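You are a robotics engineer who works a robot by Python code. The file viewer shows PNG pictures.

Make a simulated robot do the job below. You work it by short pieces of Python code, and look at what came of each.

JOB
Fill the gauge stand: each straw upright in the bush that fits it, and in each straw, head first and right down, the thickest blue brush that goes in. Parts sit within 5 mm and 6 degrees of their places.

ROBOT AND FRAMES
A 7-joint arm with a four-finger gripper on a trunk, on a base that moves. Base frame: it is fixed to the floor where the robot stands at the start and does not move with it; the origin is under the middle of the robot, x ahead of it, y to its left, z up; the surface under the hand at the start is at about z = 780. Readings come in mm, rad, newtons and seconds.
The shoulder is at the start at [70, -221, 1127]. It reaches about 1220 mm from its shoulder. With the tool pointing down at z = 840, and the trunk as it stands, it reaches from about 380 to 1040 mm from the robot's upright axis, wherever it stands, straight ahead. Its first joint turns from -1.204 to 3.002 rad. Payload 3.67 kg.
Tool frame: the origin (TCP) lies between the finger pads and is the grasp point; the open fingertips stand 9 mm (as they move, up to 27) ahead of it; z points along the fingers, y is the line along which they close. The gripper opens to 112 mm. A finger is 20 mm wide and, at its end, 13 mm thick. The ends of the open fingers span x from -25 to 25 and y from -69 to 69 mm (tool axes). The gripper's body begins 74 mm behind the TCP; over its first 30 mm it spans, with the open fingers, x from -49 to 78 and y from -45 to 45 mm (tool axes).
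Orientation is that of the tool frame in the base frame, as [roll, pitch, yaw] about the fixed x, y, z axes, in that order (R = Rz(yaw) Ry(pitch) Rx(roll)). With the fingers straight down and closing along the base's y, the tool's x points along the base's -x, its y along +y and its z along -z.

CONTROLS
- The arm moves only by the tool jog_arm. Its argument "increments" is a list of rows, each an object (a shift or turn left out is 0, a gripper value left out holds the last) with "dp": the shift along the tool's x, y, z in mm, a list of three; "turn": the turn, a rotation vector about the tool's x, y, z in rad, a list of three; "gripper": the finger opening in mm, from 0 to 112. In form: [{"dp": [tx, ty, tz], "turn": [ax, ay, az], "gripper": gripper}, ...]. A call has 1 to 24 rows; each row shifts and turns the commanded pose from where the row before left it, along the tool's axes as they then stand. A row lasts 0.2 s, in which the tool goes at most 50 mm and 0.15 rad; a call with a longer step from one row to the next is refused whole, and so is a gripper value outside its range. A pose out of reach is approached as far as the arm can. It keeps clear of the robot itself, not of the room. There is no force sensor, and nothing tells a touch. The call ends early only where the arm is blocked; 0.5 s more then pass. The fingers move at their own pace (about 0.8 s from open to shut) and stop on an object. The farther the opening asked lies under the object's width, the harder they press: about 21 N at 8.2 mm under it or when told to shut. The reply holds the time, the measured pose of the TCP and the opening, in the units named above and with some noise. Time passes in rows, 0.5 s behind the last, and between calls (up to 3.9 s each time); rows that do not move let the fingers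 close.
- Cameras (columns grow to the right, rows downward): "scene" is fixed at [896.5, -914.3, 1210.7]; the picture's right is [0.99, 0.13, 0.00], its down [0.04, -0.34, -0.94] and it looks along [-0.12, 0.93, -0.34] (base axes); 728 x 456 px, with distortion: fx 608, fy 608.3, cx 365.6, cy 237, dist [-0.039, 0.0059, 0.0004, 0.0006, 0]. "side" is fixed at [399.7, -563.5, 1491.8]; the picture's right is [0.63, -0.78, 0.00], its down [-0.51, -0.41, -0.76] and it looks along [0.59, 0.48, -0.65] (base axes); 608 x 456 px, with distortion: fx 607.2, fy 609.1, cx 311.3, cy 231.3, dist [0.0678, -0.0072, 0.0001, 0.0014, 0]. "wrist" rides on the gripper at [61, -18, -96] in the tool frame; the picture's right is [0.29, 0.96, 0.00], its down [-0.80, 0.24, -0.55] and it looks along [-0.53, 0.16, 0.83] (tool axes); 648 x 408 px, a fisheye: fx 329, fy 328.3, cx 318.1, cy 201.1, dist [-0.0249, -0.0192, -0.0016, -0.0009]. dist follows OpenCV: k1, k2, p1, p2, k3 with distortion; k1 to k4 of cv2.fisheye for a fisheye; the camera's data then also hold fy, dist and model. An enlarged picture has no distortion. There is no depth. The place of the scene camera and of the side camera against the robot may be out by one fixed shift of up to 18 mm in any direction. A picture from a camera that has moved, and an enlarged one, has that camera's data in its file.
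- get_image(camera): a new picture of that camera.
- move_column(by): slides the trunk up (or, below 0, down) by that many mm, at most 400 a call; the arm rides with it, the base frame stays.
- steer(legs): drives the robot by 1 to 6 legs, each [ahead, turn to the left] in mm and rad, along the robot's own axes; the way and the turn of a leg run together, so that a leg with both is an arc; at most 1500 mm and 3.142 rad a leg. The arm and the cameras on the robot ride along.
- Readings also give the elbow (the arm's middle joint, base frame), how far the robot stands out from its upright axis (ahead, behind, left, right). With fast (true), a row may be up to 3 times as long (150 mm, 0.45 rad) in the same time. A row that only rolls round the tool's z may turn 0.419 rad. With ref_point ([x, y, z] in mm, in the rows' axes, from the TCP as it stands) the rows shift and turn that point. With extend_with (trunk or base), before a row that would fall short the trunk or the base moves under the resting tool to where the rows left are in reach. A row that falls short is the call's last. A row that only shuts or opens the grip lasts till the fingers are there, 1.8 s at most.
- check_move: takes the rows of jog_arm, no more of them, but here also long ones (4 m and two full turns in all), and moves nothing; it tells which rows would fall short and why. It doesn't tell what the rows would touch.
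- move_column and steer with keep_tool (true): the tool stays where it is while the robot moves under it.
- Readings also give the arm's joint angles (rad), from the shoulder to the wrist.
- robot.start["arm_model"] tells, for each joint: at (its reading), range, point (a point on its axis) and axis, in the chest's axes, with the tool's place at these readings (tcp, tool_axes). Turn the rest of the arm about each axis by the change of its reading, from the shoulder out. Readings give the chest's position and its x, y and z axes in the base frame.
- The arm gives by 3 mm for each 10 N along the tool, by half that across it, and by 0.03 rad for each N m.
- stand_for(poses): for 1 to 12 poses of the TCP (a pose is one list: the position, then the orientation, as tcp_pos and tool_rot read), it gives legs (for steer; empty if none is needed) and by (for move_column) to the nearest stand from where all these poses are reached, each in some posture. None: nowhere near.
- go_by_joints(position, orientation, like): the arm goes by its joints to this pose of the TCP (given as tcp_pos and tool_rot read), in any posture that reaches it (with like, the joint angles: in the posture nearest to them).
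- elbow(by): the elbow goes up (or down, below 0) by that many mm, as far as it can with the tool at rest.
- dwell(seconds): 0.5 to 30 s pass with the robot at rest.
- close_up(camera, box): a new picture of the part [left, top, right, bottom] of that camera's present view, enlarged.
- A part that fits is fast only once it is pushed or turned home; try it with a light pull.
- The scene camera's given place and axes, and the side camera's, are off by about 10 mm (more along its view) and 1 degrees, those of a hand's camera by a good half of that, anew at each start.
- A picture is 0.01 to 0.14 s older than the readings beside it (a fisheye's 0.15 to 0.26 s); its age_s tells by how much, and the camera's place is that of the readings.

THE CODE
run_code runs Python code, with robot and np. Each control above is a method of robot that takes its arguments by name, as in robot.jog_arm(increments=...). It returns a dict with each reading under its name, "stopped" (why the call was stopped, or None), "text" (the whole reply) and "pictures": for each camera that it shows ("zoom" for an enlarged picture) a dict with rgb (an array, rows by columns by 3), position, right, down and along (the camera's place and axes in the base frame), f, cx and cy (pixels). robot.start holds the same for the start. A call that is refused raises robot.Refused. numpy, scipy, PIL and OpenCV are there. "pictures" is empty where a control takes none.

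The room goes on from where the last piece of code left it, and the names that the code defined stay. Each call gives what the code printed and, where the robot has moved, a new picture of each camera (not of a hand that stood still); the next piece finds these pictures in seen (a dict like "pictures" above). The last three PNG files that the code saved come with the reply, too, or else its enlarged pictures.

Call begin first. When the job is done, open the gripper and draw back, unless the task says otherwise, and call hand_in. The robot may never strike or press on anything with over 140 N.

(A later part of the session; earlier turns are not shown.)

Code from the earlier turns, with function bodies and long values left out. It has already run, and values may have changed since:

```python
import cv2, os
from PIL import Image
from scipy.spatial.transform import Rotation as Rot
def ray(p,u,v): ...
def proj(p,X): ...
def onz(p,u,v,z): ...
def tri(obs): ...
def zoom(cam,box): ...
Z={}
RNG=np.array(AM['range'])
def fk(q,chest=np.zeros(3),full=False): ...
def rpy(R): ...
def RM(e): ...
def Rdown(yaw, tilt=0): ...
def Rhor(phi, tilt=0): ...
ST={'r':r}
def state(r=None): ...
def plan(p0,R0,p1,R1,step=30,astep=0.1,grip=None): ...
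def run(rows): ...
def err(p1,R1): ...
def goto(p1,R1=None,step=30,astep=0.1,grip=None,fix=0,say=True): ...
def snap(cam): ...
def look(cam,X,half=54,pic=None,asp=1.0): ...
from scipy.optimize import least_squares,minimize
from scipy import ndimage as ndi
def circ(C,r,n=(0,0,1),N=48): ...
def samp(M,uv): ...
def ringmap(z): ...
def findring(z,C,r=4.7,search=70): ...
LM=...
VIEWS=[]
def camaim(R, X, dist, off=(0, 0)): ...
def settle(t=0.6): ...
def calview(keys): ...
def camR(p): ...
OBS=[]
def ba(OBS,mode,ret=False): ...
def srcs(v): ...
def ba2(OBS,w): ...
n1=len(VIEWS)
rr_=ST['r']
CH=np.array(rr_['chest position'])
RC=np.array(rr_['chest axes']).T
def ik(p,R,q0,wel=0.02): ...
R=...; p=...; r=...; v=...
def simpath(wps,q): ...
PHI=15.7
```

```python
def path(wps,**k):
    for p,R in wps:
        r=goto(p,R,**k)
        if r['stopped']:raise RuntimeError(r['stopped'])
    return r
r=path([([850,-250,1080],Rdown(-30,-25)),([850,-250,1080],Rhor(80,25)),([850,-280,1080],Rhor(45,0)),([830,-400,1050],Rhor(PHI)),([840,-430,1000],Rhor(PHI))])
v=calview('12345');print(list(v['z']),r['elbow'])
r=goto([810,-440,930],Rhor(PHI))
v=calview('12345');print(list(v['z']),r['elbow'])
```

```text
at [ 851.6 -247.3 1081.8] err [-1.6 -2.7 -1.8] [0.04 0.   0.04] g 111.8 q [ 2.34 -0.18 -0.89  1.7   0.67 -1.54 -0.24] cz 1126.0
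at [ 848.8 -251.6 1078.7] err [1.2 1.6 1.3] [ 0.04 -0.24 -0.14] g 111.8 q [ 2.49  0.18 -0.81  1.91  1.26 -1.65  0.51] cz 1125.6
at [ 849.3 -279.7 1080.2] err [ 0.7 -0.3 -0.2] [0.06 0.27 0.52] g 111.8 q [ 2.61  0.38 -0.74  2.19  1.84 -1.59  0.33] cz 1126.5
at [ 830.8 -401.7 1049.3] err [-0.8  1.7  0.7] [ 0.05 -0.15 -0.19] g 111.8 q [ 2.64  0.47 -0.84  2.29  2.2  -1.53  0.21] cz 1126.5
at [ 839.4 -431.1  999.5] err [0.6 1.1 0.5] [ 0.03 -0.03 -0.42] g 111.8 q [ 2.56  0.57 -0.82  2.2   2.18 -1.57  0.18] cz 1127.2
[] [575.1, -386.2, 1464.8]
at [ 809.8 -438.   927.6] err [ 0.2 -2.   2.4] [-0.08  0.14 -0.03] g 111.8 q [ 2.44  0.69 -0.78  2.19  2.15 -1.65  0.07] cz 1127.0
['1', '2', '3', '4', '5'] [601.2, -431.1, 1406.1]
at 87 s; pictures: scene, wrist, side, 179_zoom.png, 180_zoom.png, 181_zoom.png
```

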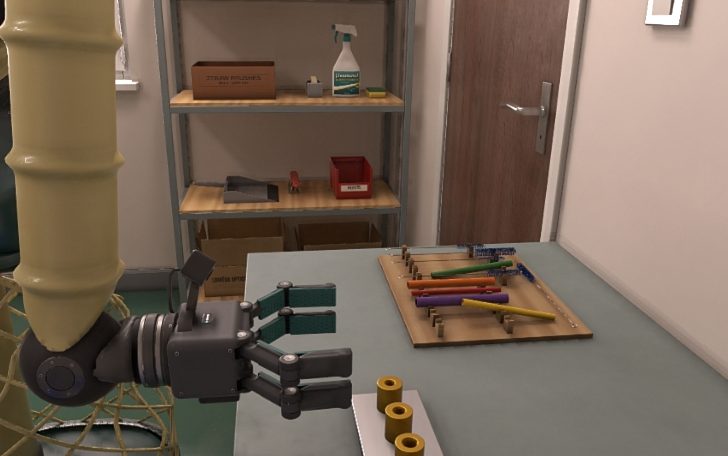

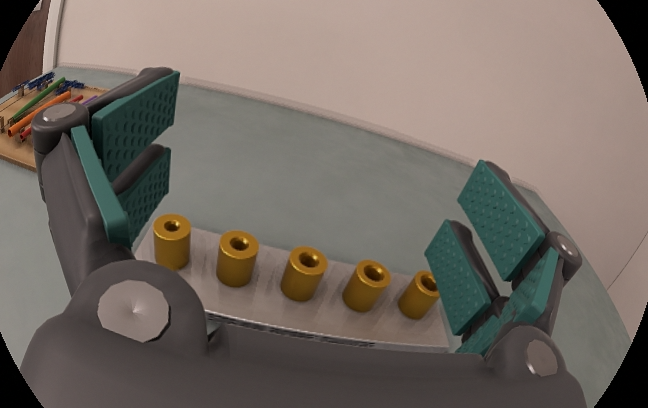

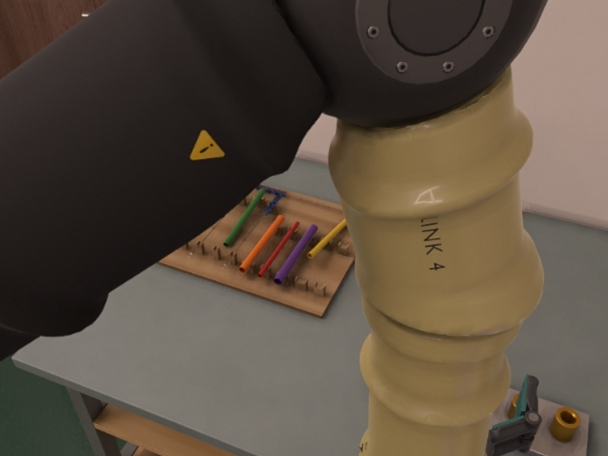

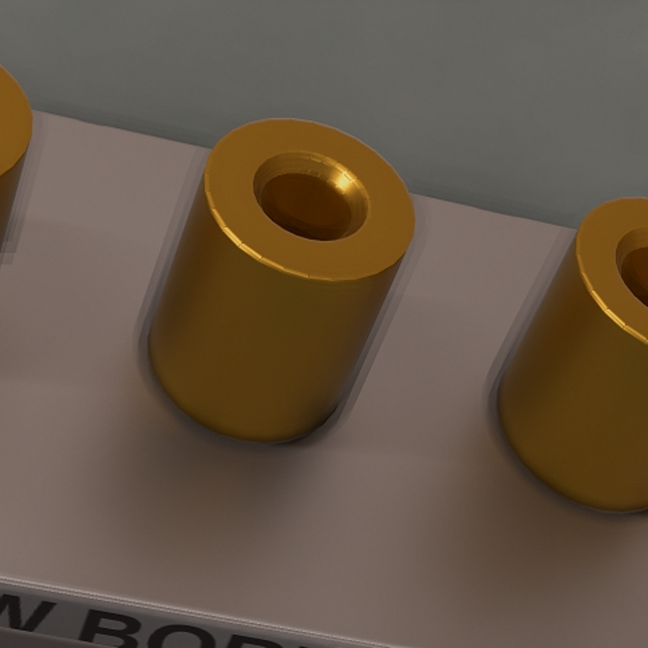

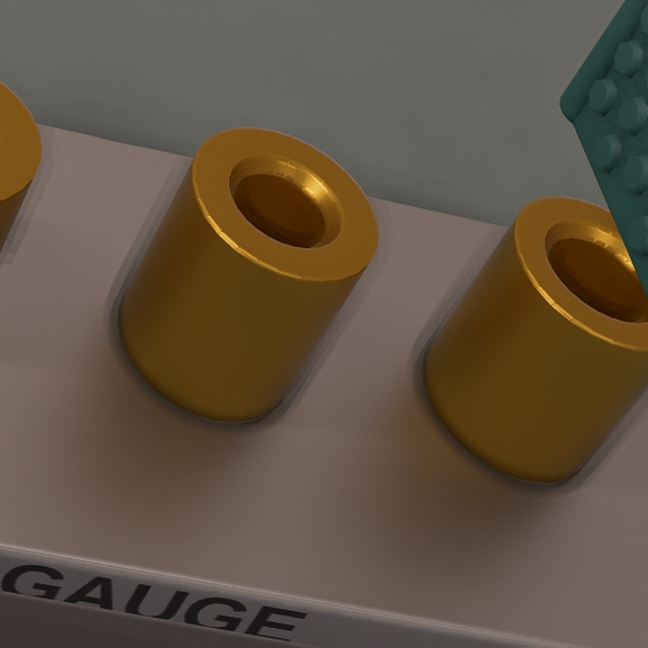

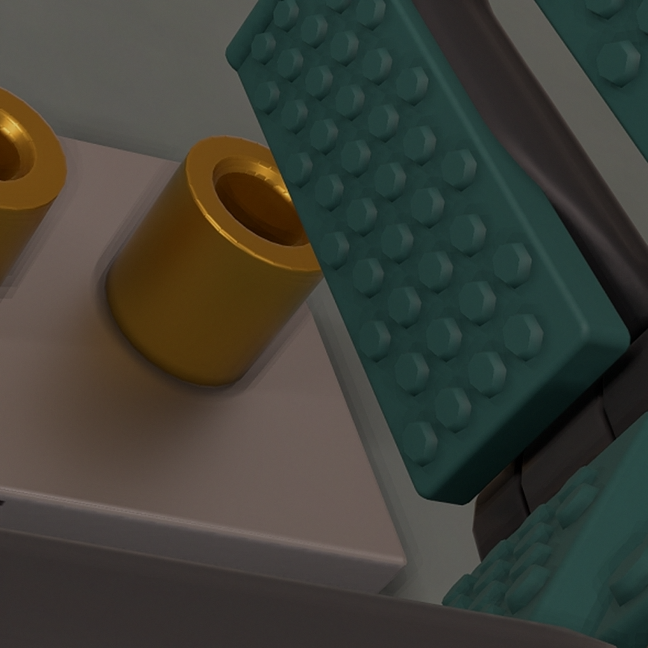

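```python
HE=np.array([-6.66,1.32,2.02,-5.26,-2.21,-2.47])
FIX={'scene':np.zeros(6),'side':np.zeros(6)}
def cor(z,cam=None,tcp=None,HE_=None):
    cam=cam or z['cam'];o=dict(z);o['raw']=z
    if cam=='wrist':
        h=HE if HE_ is None else HE_
        p,R=tcp or z['tcp']
        o['position']=0.67*z['position']+0.33*(p+R@[61,-18,-96])+R@h[:3]
    else:
        h=FIX[cam];o['position']=z['position']+h[:3]
    Rc=camR(z)@Rot.from_rotvec(h[3:6]/1000).as_matrix()
    o['right'],o['down'],o['along']=Rc.T
    return o
def grads(z,s=1.5):
    I=z['rgb'].astype(float)
    gx=np.stack([ndi.gaussian_filter(I[...,c],s,order=(0,1)) for c in range(3)],-1)
    gy=np.stack([ndi.gaussian_filter(I[...,c],s,order=(1,0)) for c in range(3)],-1)
    return gx,gy
def findcirc(z,C,r,search=60,n=(0,0,1),free_r=True,cap=6):
    gx,gy=grads(z,2.0);c=proj(z,C)[0];e=proj(z,circ(C,r,n,64))-c
    t=np.roll(e,-1,0)-np.roll(e,1,0);nn=np.stack([t[:,1],-t[:,0]],1);nn/=np.linalg.norm(nn,axis=1)[:,None]
    def score(pts,s,gx,gy):
        q=(pts[:,None,:]+e[None]*s).reshape(-1,2);N=np.tile(nn,(len(pts),1));a=0
        for ch in range(3):a=a+(samp(gx[...,ch],q)*N[:,0]+samp(gy[...,ch],q)*N[:,1])**2
        return np.sqrt(np.minimum(np.sqrt(a),cap*3)).reshape(len(pts),-1).mean(1)
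    g=np.arange(-search,search+1,3);U,V=np.meshgrid(g+c[0],g+c[1]);pts=np.stack([U.ravel(),V.ravel()],1)
    best=max([(sc.max(),s,sc.argmax()) for s in ([0.94,0.97,1,1.03,1.06] if free_r else [1]) for sc in [score(pts,s,gx,gy)]])
    c0=pts[best[2]];gx,gy=grads(z,1.3)
    f=lambda x:-score(x[None,:2],(1+x[2]/100) if free_r else 1,gx,gy)[0]
    x0=np.array([c0[0],c0[1],(best[1]-1)*100])
    o=minimize(f,x0,method='Nelder-Mead',options={'initial_simplex':x0+np.vstack([np.zeros(3),np.eye(3)*1.5])})
    return o.x[:2],-o.fun,r*(1+o.x[2]/100)
v=VIEWS[n1];v2=VIEWS[-1]
print(tri([(cor(v['z']['3']),340,338),(cor(v2['z']['3']),310,196)]),tri([(cor(v['z']['4']),351,348),(cor(v2['z']['4']),286,201)]))
b3=tri([(cor(v['z']['3']),340,338),(cor(v2['z']['3']),310,196)])[0];b4=tri([(cor(v['z']['4']),351,348),(cor(v2['z']['4']),286,201)])[0]
for i,k in enumerate('12345'):LM[k]=b3+(i-2)*50*np.array([np.sin(.274),-np.cos(.274),0])
RB={k:13+0.5*i for i,k in enumerate('12345')}
OB2=[]
for i,v in enumerate(VIEWS):
    if i<n1:continue
    for k,z in v['z'].items():
        uv,s,rr=findcirc(cor(z),LM[k],RB[k],30)
        print(i,k,uv,uv-proj(cor(z),LM[k])[0],round(s,2),round(rr,2));OB2.append((i,k,z,uv,s,rr))
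```

```text
(array([ 886.98, -441.07,  824.07]), [0.4, 0.4]) (array([ 900.62, -489.26,  824.27]), [0.3, 0.3])
13 1 [322.75 327.5 ] [-0.11 -4.23] 4.02 13.83
13 2 [334.84 337.16] [-0.43 -1.94] 4.19 13.93
13 3 [340.11 338.45] [-1.84 -2.06] 4.16 13.94
13 4 [350.48 348.42] [-2.53 -0.4 ] 4.11 13.97
13 5 [358.48 354.33] [-3.32  0.35] 4.06 13.97
14 1 [313.84 334.78] [2.29 8.88] 4.1 13.8
14 2 [330.16 339.26] [ 2.34 10.23] 4.07 13.77
14 3 [345.2  342.21] [ 2.81 11.66] 4.03 13.76
14 4 [361.97 354.28] [ 2.98 11.86] 4.01 13.74
14 5 [373.97 359.83] [ 3.36 11.36] 3.85 13.75
15 1 [383.08 330.13] [ 5.11 -3.2 ] 4.04 14.0
15 2 [401.85 320.46] [ 5.1  -1.81] 3.91 13.89
15 3 [406.91 317.23] [ 6.48 -0.8 ] 3.88 13.92
15 4 [408.99 305.28] [ 7.11 -0.27] 3.8 13.9
15 5 [416.51 292.17] [ 7.57 -0.29] 3.12 13.89
16 1 [318.91 351.35] [ -5. -11.] 4.24 13.52
16 2 [345.02 334.86] [ -5.43 -12.6 ] 4.24 13.52
16 3 [365.21 319.82] [ -4.77 -10.34] 4.04 13.93
16 4 [386.19 310.3 ] [ -4.69 -10.42] 3.93 13.87
16 5 [388.15 301.18] [-3.03 -9.81] 3.72 13.88
18 1 [348.86 203.97] [-3.4 -0.8] 4.07 13.93
18 2 [332.97 194.44] [-2.99 -1.67] 3.96 13.9
18 3 [309.78 196.07] [-2.38 -2.65] 3.94 13.89
18 4 [284.27 200.88] [-2.18 -3.13] 3.96 13.89
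18 5 [263.4  200.39] [-2.1  -3.22] 2.81 13.89
at 87 s; pictures: none, as the robot has not moved
```

```python
for k,X in zip('ABCDE',[[816.8,103.2,806.9],[824.7,73.3,807.1],[832.6,43.5,807.2],[848.5,-16.1,807.3],[1107.5,-103.4,786.5]]):LM[k]=np.array(X,float)
ps=snap('scene');ZS={}
ZS['ABCD']=look('scene',LM['C'],60,ps,0.63);ZS['E']=look('scene',LM['E'],60,ps,0.63);ZS['123']=look('scene',LM['2'],64,ps,0.7)
def grip(w,wait=2):
    r=run([{'gripper':float(w)}]+[{}]*wait);return r
r=goto([800,-400,990],Rhor(PHI))
FG={}
for w_ in [30,15,0]:
    r=grip(w_);r=settle();print(r['grip_width'],r['tcp_pos'])
    pw=snap('wrist');pw['cam']='wrist';pw['tcp']=state();p,R=state()
    FG[w_]=(r,pw,look('wrist',p+R@[0,0,15],100,pw),look('scene',p+R@[0,0,-5],62,ps,0.63))
Image.fromarray(FG[15][2]['rgb']).save('a.png');Image.fromarray(FG[0][2]['rgb']).save('b.png');Image.fromarray(FG[0][3]['rgb']).save('c.png')
```

```text
at [ 801.2 -401.   992.3] err [-1.2  1.  -2.3] [-0.09  0.05 -0.15] g 111.8 q [ 2.56  0.57 -0.83  2.31  2.18 -1.62  0.1 ] cz 1126.7
30.3 [801.4, -400.9, 992.3]
14.4 [800.8, -401.1, 992.3]
0.0 [800.9, -401.3, 991.5]
at 94 s; pictures: scene, wrist, side, a.png, b.png, c.png
```

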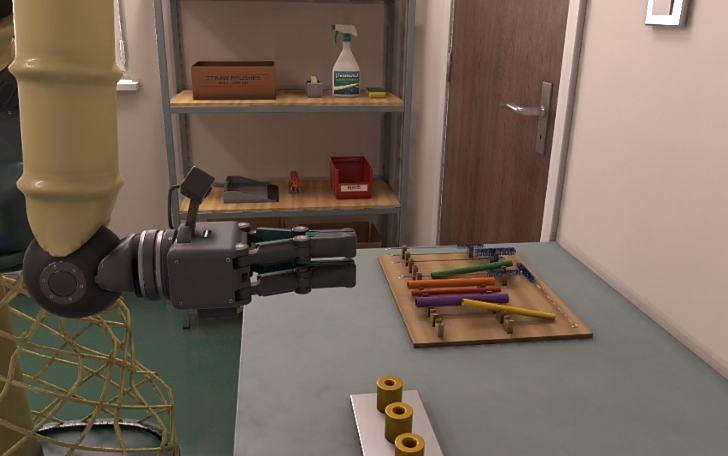

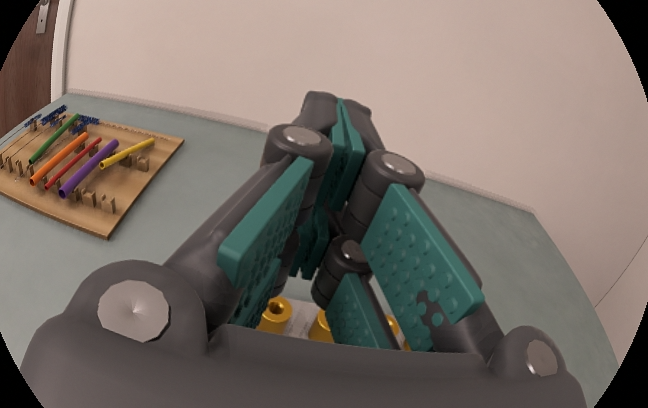

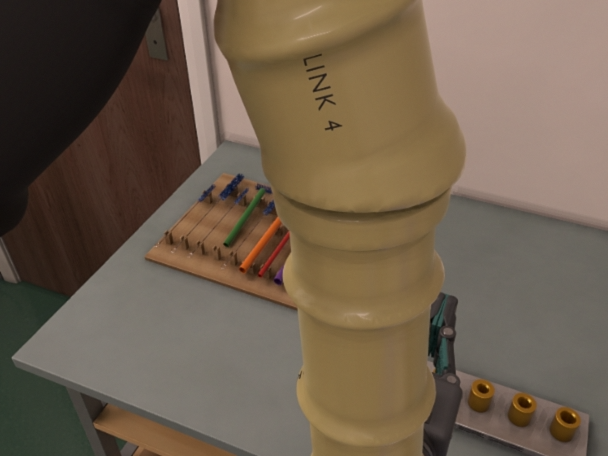

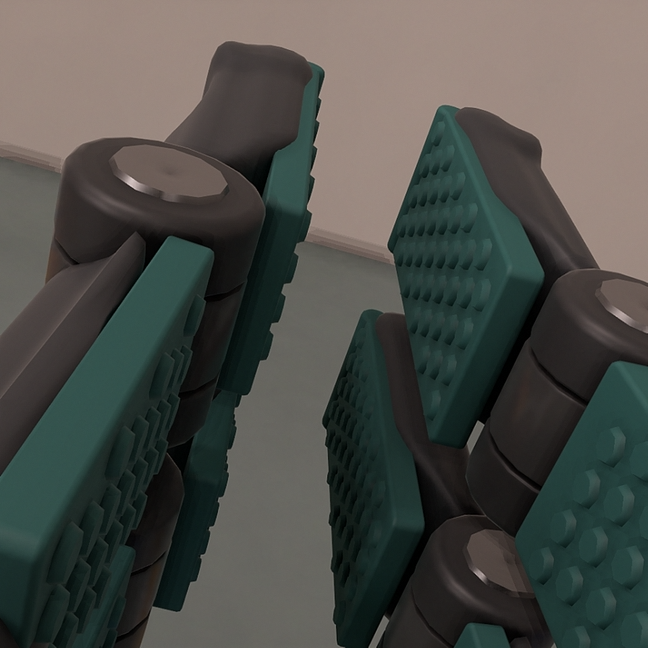

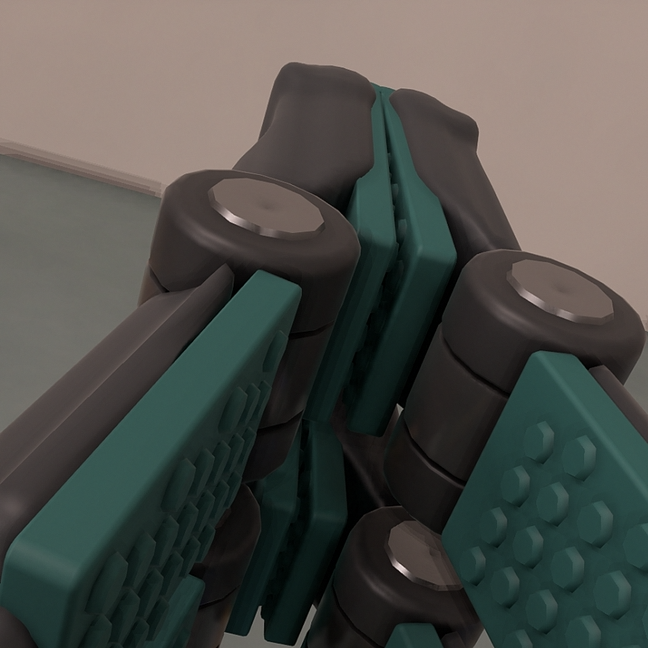

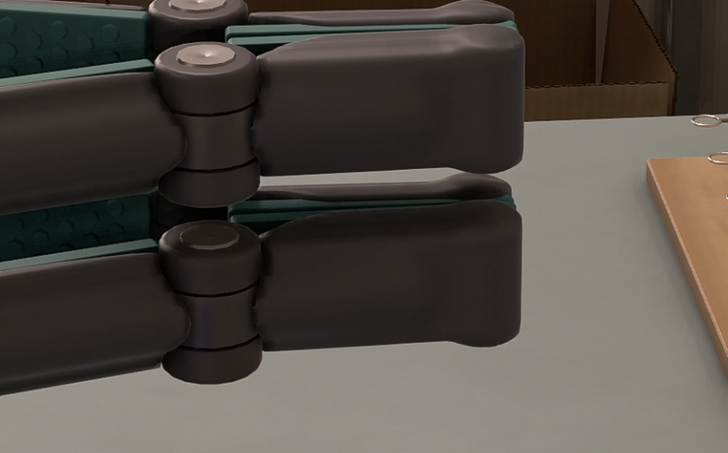

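```python
r=grip(112)
r=path([([850,-280,1080],Rhor(45,0)),([850,-250,1080],Rhor(80,25)),([850,-200,1080],Rdown(-30,-25)),([720,100,1080],Rdown(15))],say=False)
print(r['text'])
ps=snap('side');ZD={}
ZD['ABCD']=look('side',(LM['B']+LM['C'])/2+[3,-12,0],51,ps,0.75);ZD['E']=look('side',LM['E'],51,ps,0.75)
ZD['12']=look('side',(LM['1']+LM['2'])/2,51,ps,0.75);ZD['3']=look('side',LM['3'],51,ps,0.75);ZD['45']=look('side',(LM['4']+LM['5'])/2,51,ps,0.75)
Image.fromarray(ZD['ABCD']['rgb']).save('a.png');Image.fromarray(ZS['ABCD']['rgb']).save('b.png');Image.fromarray(np.hstack([ZS['E']['rgb'][:450],ZD['E']['rgb'][:450]])).save('c.png')
for D in (ZS,ZD):
    for kk,z in D.items():
        for k in kk:print(z['cam'],k,proj(z,LM[k])[0],z['rgb'].shape)
```

```text
time_s: 105.1
tcp_pos: [719.2, 98.4, 1077.7]
tool_rot: [-3.137, 0.003, -2.876]
grip_width: 111.6
joint angles: [2.899, -0.187, 0.152, 2.093, 0.192, -0.784, 0.059]
elbow: [370.9, -21.6, 1614.2]
joints allow a turn about the tool's z of: [0.175, -4.189]
trunk travel left (down, up): [-575.0, 265.0]
robot x, y, heading: [122.3, 30.2, 0.265]
stands out: [650.0, 280.0, 300.0, 300.0]
chest position: [120.8, 33.8, 1127.3]
chest axes: [[0.9645, 0.264, -0.0002], [-0.264, 0.9645, 0.0004], [0.0003, -0.0003, 1.0]]
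scene A [327.06 147.56] (453, 728, 3)
scene B [345.27 185.31] (453, 728, 3)
scene C [364.51 225.36] (453, 728, 3)
scene D [406.73 312.84] (453, 728, 3)
scene E [360.77 225.53] (453, 728, 3)
scene 1 [317.03 119.71] (453, 728, 3)
scene 2 [364.91 259.58] (453, 728, 3)
scene 3 [420.54 422.08] (453, 728, 3)
side A [126.87 166.79] (454, 608, 3)
side B [219.4  197.26] (454, 608, 3)
side C [313.55 228.44] (454, 608, 3)
side D [507.75 292.72] (454, 608, 3)
side E [303.46 228.4 ] (454, 608, 3)
side 1 [199.06 191.45] (454, 608, 3)
side 2 [417.55 265.66] (454, 608, 3)
side 3 [305.97 228.34] (454, 608, 3)
side 4 [184.42 185.23] (454, 608, 3)
side 5 [430.16 268.69] (454, 608, 3)
at 105 s; pictures: scene, wrist, side, a.png, b.png, c.png
```

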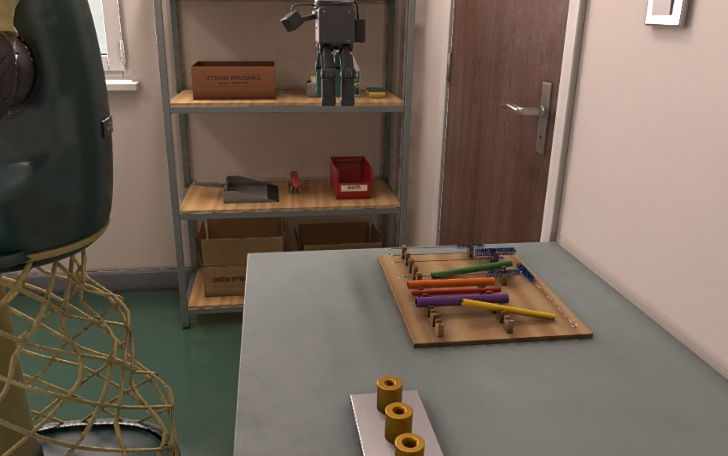

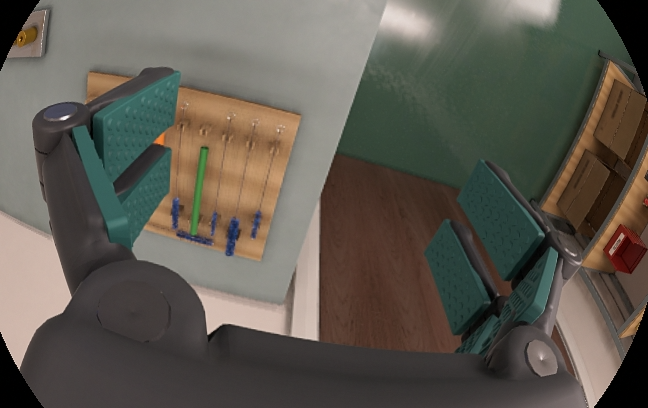

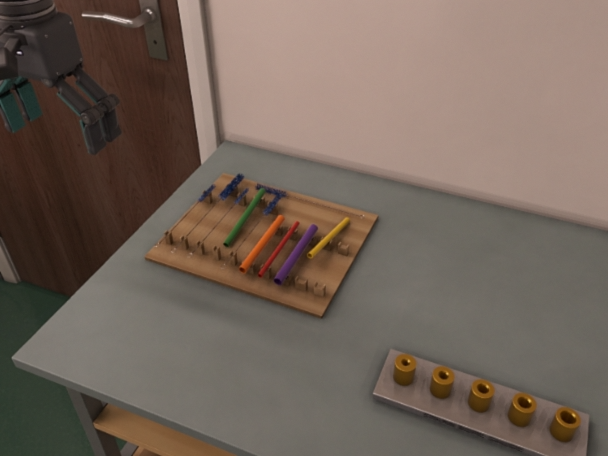

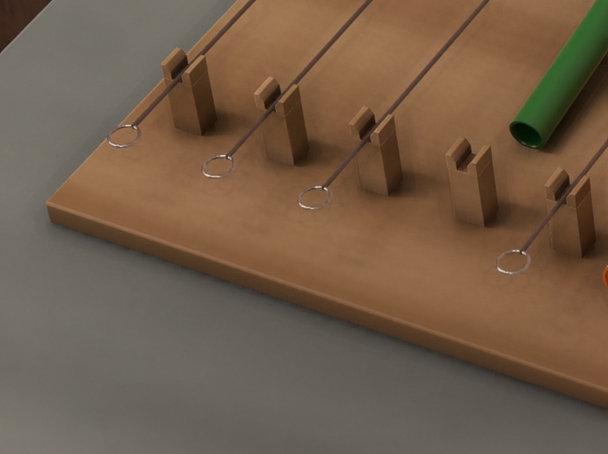

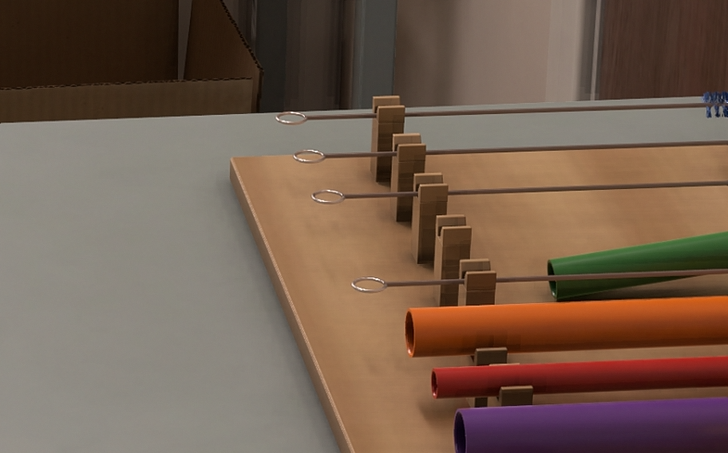

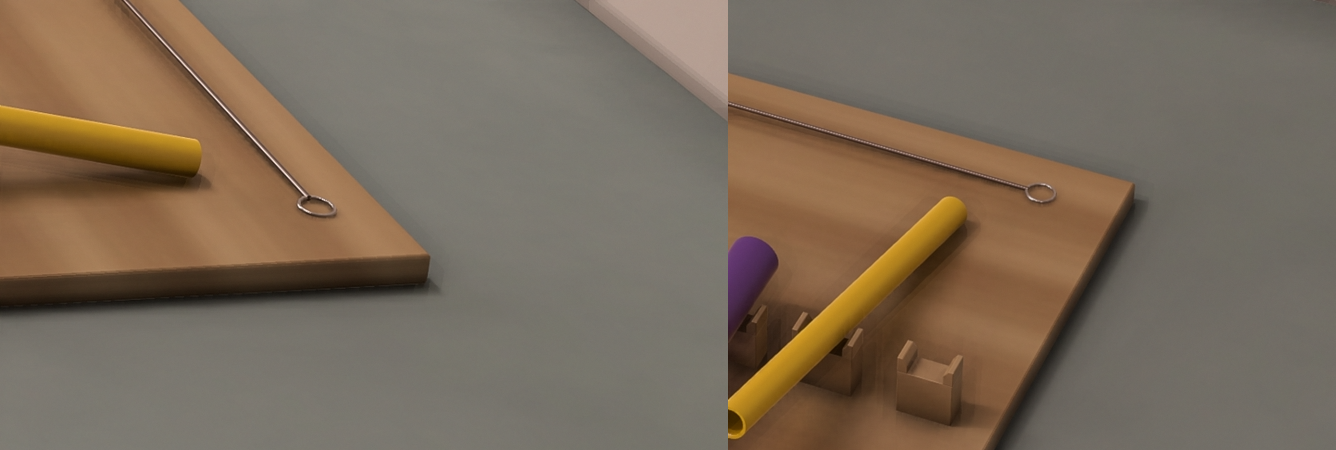

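```python
FO=[]
for D in (ZS,ZD):
    for kk,z in D.items():
        for k in kk:
            if k in 'ABCDE':
                if z['cam']=='scene' and k=='E':uv=np.array([316.5,206.5]);s=rr=0
                else:
                    zz=dict(z);sh=np.array([-37,-29]) if z['cam']=='scene' else np.array([2,-32]);zz['cx']=z['cx']+sh[0];zz['cy']=z['cy']+sh[1]
                    uv,s,rr=findring(zz,LM[k],4.3,search=14)
            else:
                uv,s,rr=findcirc(z,LM[k],13.9,75,free_r=False)
            print(z['cam'],k,uv,uv-proj(z,LM[k])[0],round(s,2),round(rr,2));FO.append((z['cam'],k,z,uv))
im=ZS['123']['rgb'].copy()
for c,k,z,uv in FO:
    if z is ZS['123']:cv2.circle(im,tuple(int(round(a)) for a in uv),2,(255,0,0),-1)
Image.fromarray(im).save('a.png')
```

```text
scene A [292.3 117.4] [-34.76 -30.16] 1.0 4.45
scene B [309.75 156.4 ] [-35.52 -28.92] 1.16 4.17
scene C [328.57 196.58] [-35.93 -28.78] 1.49 4.23
scene D [369.46 284.67] [-37.26 -28.18] 1.5 4.22
scene E [316.5 206.5] [-44.27 -19.03] 0 0
scene 1 [272.13  83.75] [-44.9  -35.96] 4.23 13.99
scene 2 [318.   222.08] [-46.91 -37.5 ] 4.23 13.62
scene 3 [372.8  382.43] [-47.74 -39.65] 4.23 13.93
side A [124.02 135.63] [ -2.85 -31.16] 1.88 4.16
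side B [218.04 166.24] [ -1.36 -31.02] 2.08 4.16
side C [314.51 197.47] [  0.96 -30.97] 1.95 4.2
side D [512.85 261.51] [  5.09 -31.21] 2.46 4.24
side E [312.74 194.37] [  9.28 -34.03] 1.95 4.08
side 1 [219.9  157.05] [ 20.83 -34.4 ] 3.97 14.04
side 2 [442.23 230.06] [ 24.68 -35.6 ] 3.96 13.86
side 3 [334.59 191.39] [ 28.62 -36.94] 3.94 13.83
side 4 [217.01 146.91] [ 32.59 -38.32] 3.9 13.6
side 5 [466.69 228.75] [ 36.53 -39.94] 3.87 13.97
at 105 s; pictures: a.png
```

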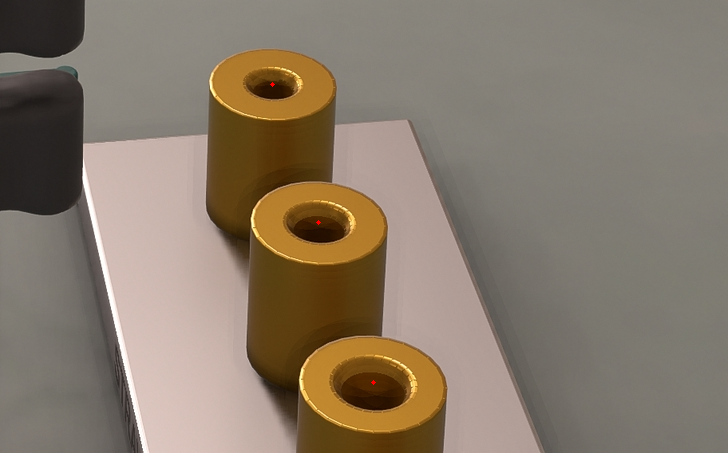

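```python
ALL=[(i,k,z,uv) for i,k,z,uv in OBS]+[(i,k,z,uv) for i,k,z,uv,s,rr in OB2 if s>3.5 and rr>13.6]
def fullba(ALL,FO,extra=None,nx=0,x0x=()):
    keys=sorted({o[1] for o in ALL}|{o[1] for o in FO});vs=sorted({o[0] for o in ALL})
    S={i:np.array([.6,.3,.1])@srcs(VIEWS[i]) for i in vs};RR={i:RM(VIEWS[i]['r']['tool_rot']) for i in vs}
    nk=len(keys);o1=18;o2=o1+3*nk;o3=o2+6*len(vs)
    def pr(z,c,Rc,X):
        q=Rc.T@(X-c);return np.array([q[0]/q[2]*z['f']+z['cx'],q[1]/q[2]*z['f']+z['cy']])
    def res(x):
        Rs=Rot.from_rotvec(np.array([x[3:6],x[9:12],x[15:18]])/1000).as_matrix();out=[]
        L={k:x[o1+3*j:o1+3*j+3] for j,k in enumerate(keys)}
        D=x[o2:o3].reshape(-1,6);DR=Rot.from_rotvec(D[:,3:]/1000).as_matrix()
        for i,k,z,uv in ALL:
            j=vs.index(i)
            out.append((pr(z,S[i]+RR[i]@x[:3]+D[j,:3],DR[j]@camR(z)@Rs[0],L[k])-uv)/0.8)
        for c,k,z,uv in FO:
            j=1 if c=='scene' else 2
            out.append((pr(z,z['position']+x[6*j:6*j+3],camR(z)@Rs[j],L[k])-uv)/0.6)
        zz=np.array([L[k][2] for k in '12345'])
        out+= [(zz-zz.mean())/0.1,(D/[.7,.7,.7,1.5,1.5,1.5]).ravel(),x[:6]/8,x[6:18]/15]
        return np.concatenate(out)
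    x0=np.concatenate([HE,FIX['scene'],FIX['side']]+[LM[k] for k in keys]+[np.zeros(6*len(vs))])
    o=least_squares(res,x0,loss='soft_l1');x=o.x;e=res(x)
    cov=np.linalg.inv(o.jac.T@o.jac);sd=np.sqrt(np.diag(cov))
    print('HE',x[:6],sd[:6]);print('scene',x[6:12],sd[6:12]);print('side',x[12:18],sd[12:18])
    for j,k in enumerate(keys):print(k,x[o1+3*j:o1+3*j+3],sd[o1+3*j:o1+3*j+3])
    print('wrist rms',np.sqrt((e[:2*len(ALL)]**2).mean()),'fixed',e[2*len(ALL):2*len(ALL)+2*len(FO)])
    print(x[o2:o3].reshape(-1,6))
    return x,{k:x[o1+3*j:o1+3*j+3] for j,k in enumerate(keys)}
xs,L=fullba(ALL,FO)
```

```text
HE [-5.88  1.33  1.07 -5.02 -2.81 -2.88] [0.55 0.51 0.69 1.83 1.66 1.24]
scene [  1.54  -0.03  -3.4   -5.37   7.66 -11.48] [1.81 1.32 2.16 1.73 1.69 3.43]
side [ -1.51   7.27 -12.37  -2.75   4.17   3.4 ] [2.02 2.05 2.26 2.91 2.23 1.41]
1 [ 858.51 -344.76  825.53] [0.49 0.5  0.71]
2 [ 872.23 -392.78  825.55] [0.52 0.45 0.72]
3 [ 886.   -440.77  825.54] [0.55 0.43 0.72]
4 [ 899.7  -488.8   825.53] [0.59 0.44 0.72]
5 [ 913.39 -536.84  825.55] [0.64 0.48 0.72]
A [816.34 103.21 807.2 ] [0.38 0.4  0.72]
B [824.33  73.26 807.26] [0.36 0.37 0.7 ]
C [832.31  43.33 807.27] [0.35 0.35 0.68]
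D [848.32 -16.49 807.29] [0.34 0.33 0.65]
E [1107.23 -103.6   786.4 ] [0.58 0.48 1.16]
wrist rms 0.3077260862106021 fixed [-0.64  0.98  0.06 -0.43  0.05  0.01  0.5  -0.33 -0.04 -0.02  0.08 -0.08  0.66 -0.16 -0.73  0.27 -0.25  0.01  0.41 -0.12  0.01 -0.01 -0.32  0.23  0.14 -0.03
  0.11  0.07  0.09  0.   -0.02 -0.28 -0.12 -0.13 -0.02  0.26]
[[-0.2   0.31 -0.25  1.25  0.55 -1.45]
 [ 0.35  0.11  0.05 -0.31 -0.42  0.33]
 [ 0.14 -0.28 -0.41 -0.    0.09 -0.53]
 [-0.17 -0.35 -0.07 -0.23  0.22  0.3 ]
 [ 0.09 -0.06  0.68  0.19 -0.01  0.55]
 [ 0.18 -0.11  0.07 -0.12 -0.17 -0.96]
 [-0.61  0.18  0.17  0.67  1.14  1.19]
 [-0.02 -0.14  0.19 -0.25 -0.11 -0.27]
 [ 0.03 -0.49 -0.35 -0.59  0.36 -0.66]
 [ 0.02  0.12  0.28  0.26 -0.12 -0.04]
 [ 0.36  0.39 -0.1  -0.34 -0.4   0.52]
 [ 0.15 -0.34 -0.02 -0.35 -0.16 -0.16]
 [-0.19  0.69 -0.16  0.62  0.28  0.17]
 [-0.02  0.76 -0.21  1.14  0.22 -0.01]
 [-0.44 -0.31 -0.21 -0.45  0.5   0.29]
 [-0.61 -0.53 -0.04 -1.06  0.45  0.22]
 [ 0.89  0.23  0.4   0.24 -0.79  0.15]
 [ 0.08  0.02  0.16 -0.04 -0.2   0.12]]
at 105 s; pictures: none, as the robot has not moved
```

```python
HE=xs[:6].copy();FIX['scene']=xs[6:12].copy();FIX['side']=xs[12:18].copy();LM.update(L)
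r0,pw,zw,zs=FG[0];p,R=zw['tcp']
X,e=tri([(cor(zw),384,86),(cor(zs),515,22)]);print('closed tip upper corner',R.T@(X-p),e)
X,e=tri([(cor(zw),268,205),(cor(zs),196,2)]);print('hinge L',R.T@(X-p),e)
X,e=tri([(cor(zw),562,286),(cor(zs),207,56)]);print('hinge R',R.T@(X-p),e)
def totool(z,u,v,ax,val):
    o,d=ray(cor(z),u,v);p,R=z['tcp'];o=R.T@(o-p);d=R.T@d;return o+d*(val-o[ax])/d[ax]
print(totool(zw,384,86,0,25),totool(FG[15][2],322,68,0,25),totool(FG[15][2],441,108,0,25),totool(FG[15][2],390,248,0,5),totool(FG[15][2],364,311,0,-5),totool(FG[15][2],324,420,0,-25))
R=Rdown(15,30);p=camaim(R,[868,-70,808],210,(0,-10));print(p)
r=goto([700,-60,960],R);r=goto(p,R);settle(1)
pw=snap('wrist')
E1=look('wrist',[868,-74,808],62,pw);E2=look('wrist',[877,-104,808],54,pw);E3=look('wrist',[945,-113,818],54,pw);E4=look('wrist',[896,30,795],54,pw)
Image.fromarray(E1['rgb']).save('a.png');Image.fromarray(E3['rgb']).save('b.png');Image.fromarray(E4['rgb']).save('c.png')
```

```text
closed tip upper corner [25.18 -0.24 25.35] [0.9, 0.9]
hinge L [ 26.28 -13.07 -24.23] [0.7, 0.7]
hinge R [ 26.35  11.68 -23.9 ] [0.7, 0.7]
[25.   -0.35 22.43] [25.   -8.42 22.12] [25.    6.44 20.84] [ 5.    7.12 23.42] [-5.    6.81 23.47] [-25.     7.16  24.79]
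[ 795.26 -102.96  860.13]
at [702.4 -34.8 977.2] err [ -2.4 -25.2 -17.2] [ 1.03 -4.44  0.52] g 111.6 q [ 2.86  0.    0.01  2.51  0.12  0.1  -0.1 ] cz 1127.3
at [ 797.9 -102.9  862. ] err [-2.64 -0.06 -1.87] [ 0.01 -0.15 -0.41] g 111.6 q [ 2.53  0.22 -0.11  2.36 -0.04  0.36 -0.2 ] cz 1127.3
at 110 s; pictures: scene, wrist, side, a.png, b.png, c.png
```

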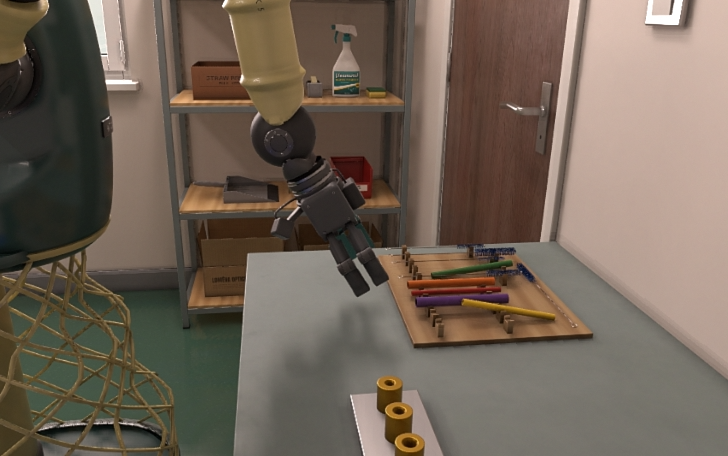

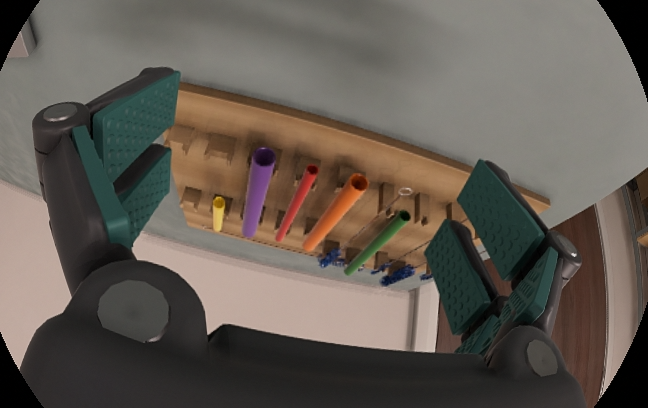

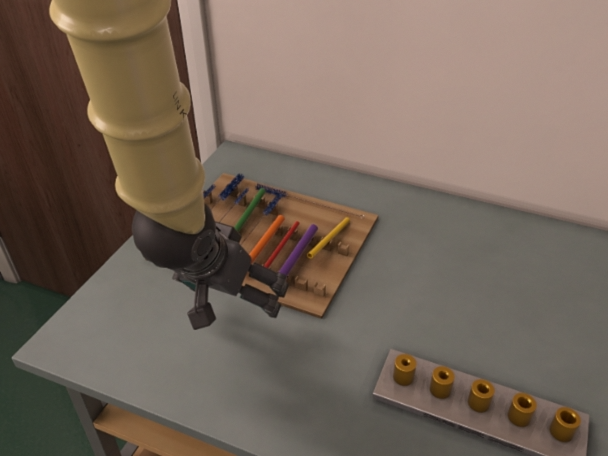

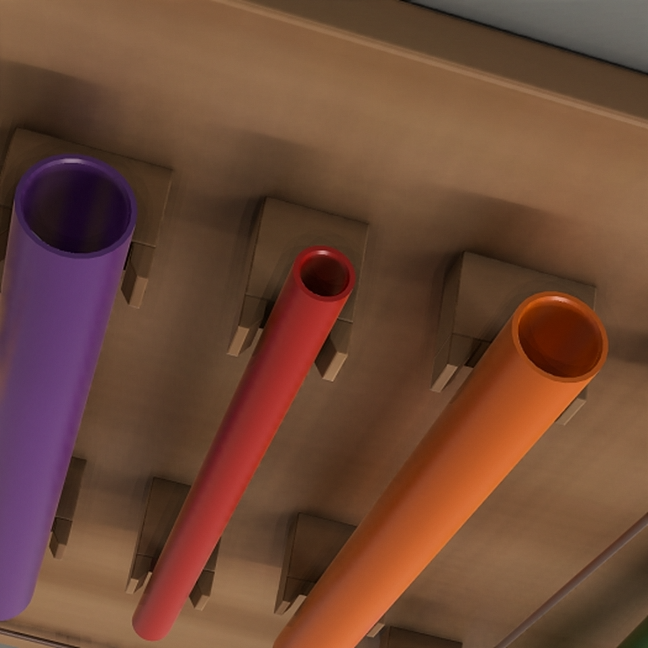

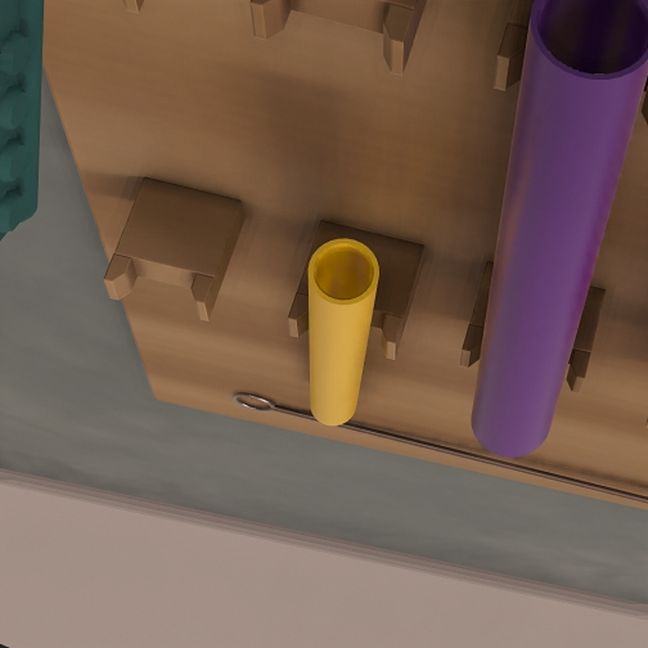

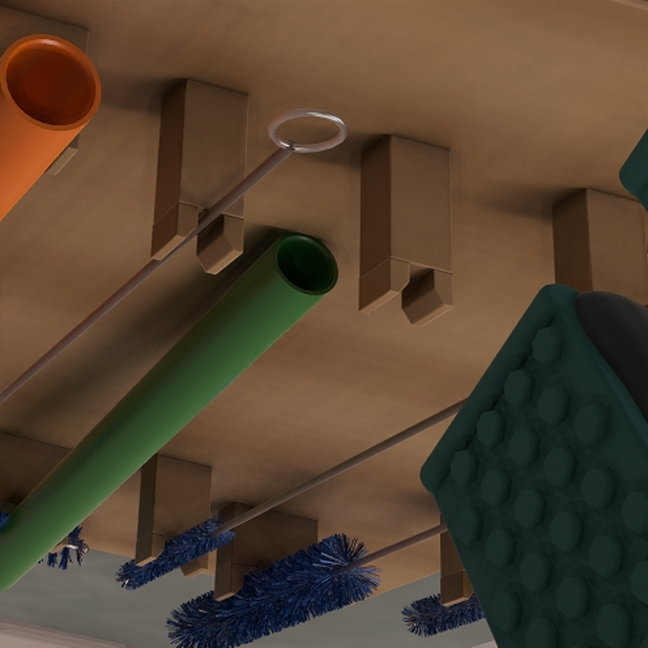

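```python
def goto(p1,R1=None,step=30,astep=0.1,grip=None,fix=0,say=True,tol=8):
    p0,R0=state();p1=np.array(p1,float)
    if R1 is None:R1=R0
    r=run(plan(p0,R0,p1,R1,step,astep,grip))
    e,a=err(p1,R1)
    if r['stopped'] or np.linalg.norm(e)>tol or np.linalg.norm(a)>2.5:
        print(r['text']);raise RuntimeError(f'fell short {e} {a}')
    for k in range(fix):
        e,a=err(p1,R1)
        if np.linalg.norm(e)<0.35 and np.linalg.norm(a)<0.15:break
        p0,R0=state();r=run(plan(p0,R0,p1,R1,step,astep))
    if say:
        e,a=err(p1,R1);print('at',state()[0],'err',e,a,'g',r['grip_width'],'q',np.array(r['joint angles']))
    return r
for k in ('s1','s2'):Z[k]['cam']='side'
s1=cor(Z['s1']);s2=cor(Z['s2'])
near={'purple':tri([(cor(E1),76,206),(s2,208,352)]),'red':tri([(cor(E1),325,273),(s2,130,328)]),'orange':tri([(cor(E1),560,337),(s2,54,303)]),'yellow':tri([(cor(E3),344,271),(s2,346,241)]),'green':tri([(cor(E4),307,264),(s1,350,345)])}
print(near)
def radial(z,C,n,rs,N=90):
    # mean radial colour gradient against radius
    gx,gy=grads(z,0.9);out=[]
    c=proj(z,C)[0]
    for r_ in rs:
        e=proj(z,circ(C,r_,n,N));t=np.roll(e,-1,0)-np.roll(e,1,0);nn=np.stack([t[:,1],-t[:,0]],1);nn/=np.linalg.norm(nn,axis=1)[:,None]
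        a=sum((samp(gx[...,ch],e)*nn[:,0]+samp(gy[...,ch],e)*nn[:,1])**2 for ch in range(3))
        out.append(np.mean(a**0.25))
    return np.array(out)
from scipy.signal import find_peaks
def dirv(yaw,el=0):
    y,e=np.radians([yaw,el]);return np.array([np.cos(y)*np.cos(e),np.sin(y)*np.cos(e),np.sin(e)])
for name,z,r0_,n in [('purple',E1,7.5,dirv(15)),('red',E1,3.8,dirv(15)),('orange',E1,6.3,dirv(15)),('yellow',E3,4.9,dirv(10,-11)),('green',E4,5.6,dirv(15,7))]:
    zc=cor(z);C=near[name][0]
    uv,s,rr=findcirc(zc,C,r0_,6,n)
    o,d=ray(zc,*uv);C2=o+d*((C-o)@d)
    rs=np.arange(r0_*0.6,r0_*1.25,0.04);pr=radial(zc,C2,n,rs);pk=find_peaks(pr,prominence=0.08)[0]
    print(name,C2,'D',2*rr,[(round(2*rs[i],2),round(pr[i],2)) for i in pk])
for vi,ks in [(n1,'12345'),(n1+3,'12345'),(n1+2,'123')]:
  for k in ks:
    zc=cor(VIEWS[vi]['z'][k]);uv=[o[3] for o in OB2 if o[0]==vi and o[1]==k][0]
    o,d=ray(zc,*uv);C2=o+d*((LM[k]-o)@d)
    for dz in (0,-1.5):
        rs=np.arange(3,15,0.05);pr=radial(zc,C2+[0,0,dz],(0,0,1),rs);pk=find_peaks(pr,prominence=0.15)[0]
        print(vi,k,dz,[(round(float(2*rs[i]),2),round(float(pr[i]),2)) for i in pk])
```

```text
{'purple': (array([ 878.06, -104.57,  806.39]), [0.0, 0.0]), 'red': (array([869.63, -74.65, 806.42]), [0.2, 0.2]), 'orange': (array([861.65, -44.67, 806.5 ]), [0.2, 0.2]), 'yellow': (array([ 944.08, -114.33,  817.92]), [0.1, 0.1]), 'green': (array([897.57,  29.55, 792.16]), [0.2, 0.2])}
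purple [ 878.03 -104.61  806.32] D 14.695276003015653 [(np.float64(12.12), np.float64(2.36)), (np.float64(13.24), np.float64(3.93)), (np.float64(14.68), np.float64(3.76))]
red [869.49 -74.18 806.52] D 7.063747150904677 [(np.float64(5.6), np.float64(2.8)), (np.float64(6.96), np.float64(3.65))]
orange [861.33 -44.2  806.49] D 12.0596250620368 [(np.float64(10.6), np.float64(2.63)), (np.float64(12.12), np.float64(4.0))]
yellow [ 943.93 -114.48  817.52] D 9.035119765020859 [(np.float64(6.28), np.float64(2.18)), (np.float64(7.08), np.float64(2.07)), (np.float64(9.0), np.float64(4.67)), (np.float64(10.44), np.float64(2.65))]
green [897.4   29.87 792.36] D 10.585773054257883 [(np.float64(8.88), np.float64(2.27)), (np.float64(10.32), np.float64(4.27))]
13 1 0 [(11.6, 4.48), (13.3, 3.68), (27.8, 5.14)]
13 1 -1.5 [(9.1, 3.35), (11.0, 2.74), (26.0, 2.75), (28.6, 3.05)]
13 2 0 [(7.8, 1.72), (13.6, 4.69), (14.9, 3.46), (26.5, 3.4), (27.9, 5.45)]
13 2 -1.5 [(10.9, 2.46), (13.0, 3.06), (26.8, 3.02), (28.0, 2.99)]
13 3 0 [(10.1, 1.59), (15.2, 4.28), (16.5, 3.04), (26.4, 3.0), (27.9, 5.26)]
13 3 -1.5 [(12.4, 2.55), (15.5, 2.88), (27.6, 2.87)]
13 4 0 [(12.9, 2.07), (16.9, 4.34), (18.1, 2.6), (26.6, 2.85), (27.9, 5.21)]
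13 4 -1.5 [(14.1, 2.95), (17.1, 2.98), (18.9, 2.01), (25.8, 2.11), (27.3, 3.06)]
13 5 0 [(13.9, 2.23), (18.5, 4.19), (26.7, 2.84), (27.9, 5.14)]
13 5 -1.5 [(12.4, 1.07), (15.5, 3.0), (18.9, 2.82), (20.6, 1.99), (25.6, 2.2), (26.9, 2.96)]
16 1 0 [(12.5, 6.03), (26.9, 6.17)]
16 1 -1.5 [(11.5, 4.18), (26.1, 3.06), (28.4, 3.94)]
16 2 0 [(8.0, 1.46), (14.1, 5.12), (15.8, 1.94), (27.0, 5.33)]
16 2 -1.5 [(9.5, 1.64), (13.6, 4.05), (27.7, 3.83)]
16 3 0 [(10.8, 1.51), (13.2, 2.06), (14.9, 4.16), (16.6, 4.24), (26.3, 3.8), (27.8, 5.4)]
16 3 -1.5 [(12.3, 2.37), (14.5, 3.52), (16.1, 3.34), (27.1, 3.72), (28.0, 3.96)]
16 4 0 [(10.2, 1.29), (14.1, 2.68), (16.6, 3.51), (18.2, 3.33), (26.3, 3.42), (27.7, 4.76)]
16 4 -1.5 [(9.6, 1.37), (13.7, 3.35), (16.6, 3.47), (18.1, 3.08), (26.4, 2.9), (28.0, 3.99)]
16 5 0 [(15.6, 2.8), (18.2, 3.12), (19.6, 2.49), (26.4, 2.8), (27.7, 4.26)]
16 5 -1.5 [(11.2, 1.31), (15.4, 3.33), (18.2, 3.35), (19.7, 2.57), (26.3, 2.42), (27.8, 3.51)]
15 1 0 [(7.2, 1.3), (11.9, 3.73), (13.3, 4.23), (26.3, 3.89), (27.8, 5.65)]
15 1 -1.5 [(9.1, 1.96), (11.3, 3.74), (12.9, 3.41), (28.0, 4.09)]
15 2 0 [(6.8, 1.11), (10.8, 2.55), (13.2, 3.28), (14.8, 3.27), (26.4, 3.34), (27.8, 4.68)]
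15 2 -1.5 [(6.4, 1.11), (10.5, 2.94), (13.3, 3.53), (14.8, 3.05), (26.6, 3.03), (28.1, 4.07)]
15 3 0 [(8.2, 1.26), (12.3, 3.0), (14.9, 3.33), (16.4, 2.61), (26.5, 3.07), (27.8, 4.54)]
15 3 -1.5 [(7.9, 1.37), (12.1, 3.48), (14.9, 3.63), (16.4, 2.71), (26.5, 2.71), (27.9, 3.93)]
at 110 s; pictures: none, as the robot has not moved
```

```python
r=goto([830,-40,940],Rdown(15,10))
R=Rdown(15,-20);p=camaim(R,[1000,100,807],215,(0,-25));print(p)
r=goto(p,R);settle(1);pw=snap('wrist')
H={}
for k,X in {'A':[975,148,807],'B':[1020,126,807],'C':[1008,91,807],'D':[1020,30,807],'E':[1065,70,792]}.items():
    H[k]=look('wrist',X,62,pw)
Image.fromarray(np.hstack([H['A']['rgb'],H['B']['rgb']])).save('a.png');Image.fromarray(np.hstack([H['C']['rgb'],H['D']['rgb']])).save('b.png');Image.fromarray(H['E']['rgb']).save('c.png')
```

```text
at [830.4 -40.4 939.1] err [-0.4  0.4  0.9] [-0.22  0.03 -0.02] g 111.6 q [ 2.62  0.03 -0.06  2.11  0.06 -0.34 -0.11]
[1004.87   90.75  909.39]
at [1005.6   90.4  906.6] err [-0.73  0.35  2.79] [ 0.32 -0.03 -0.04] g 111.6 q [ 2.12 -0.07 -0.02  1.17  0.07 -1.3   0.02]
at 114 s; pictures: scene, wrist, side, a.png, b.png, c.png
```

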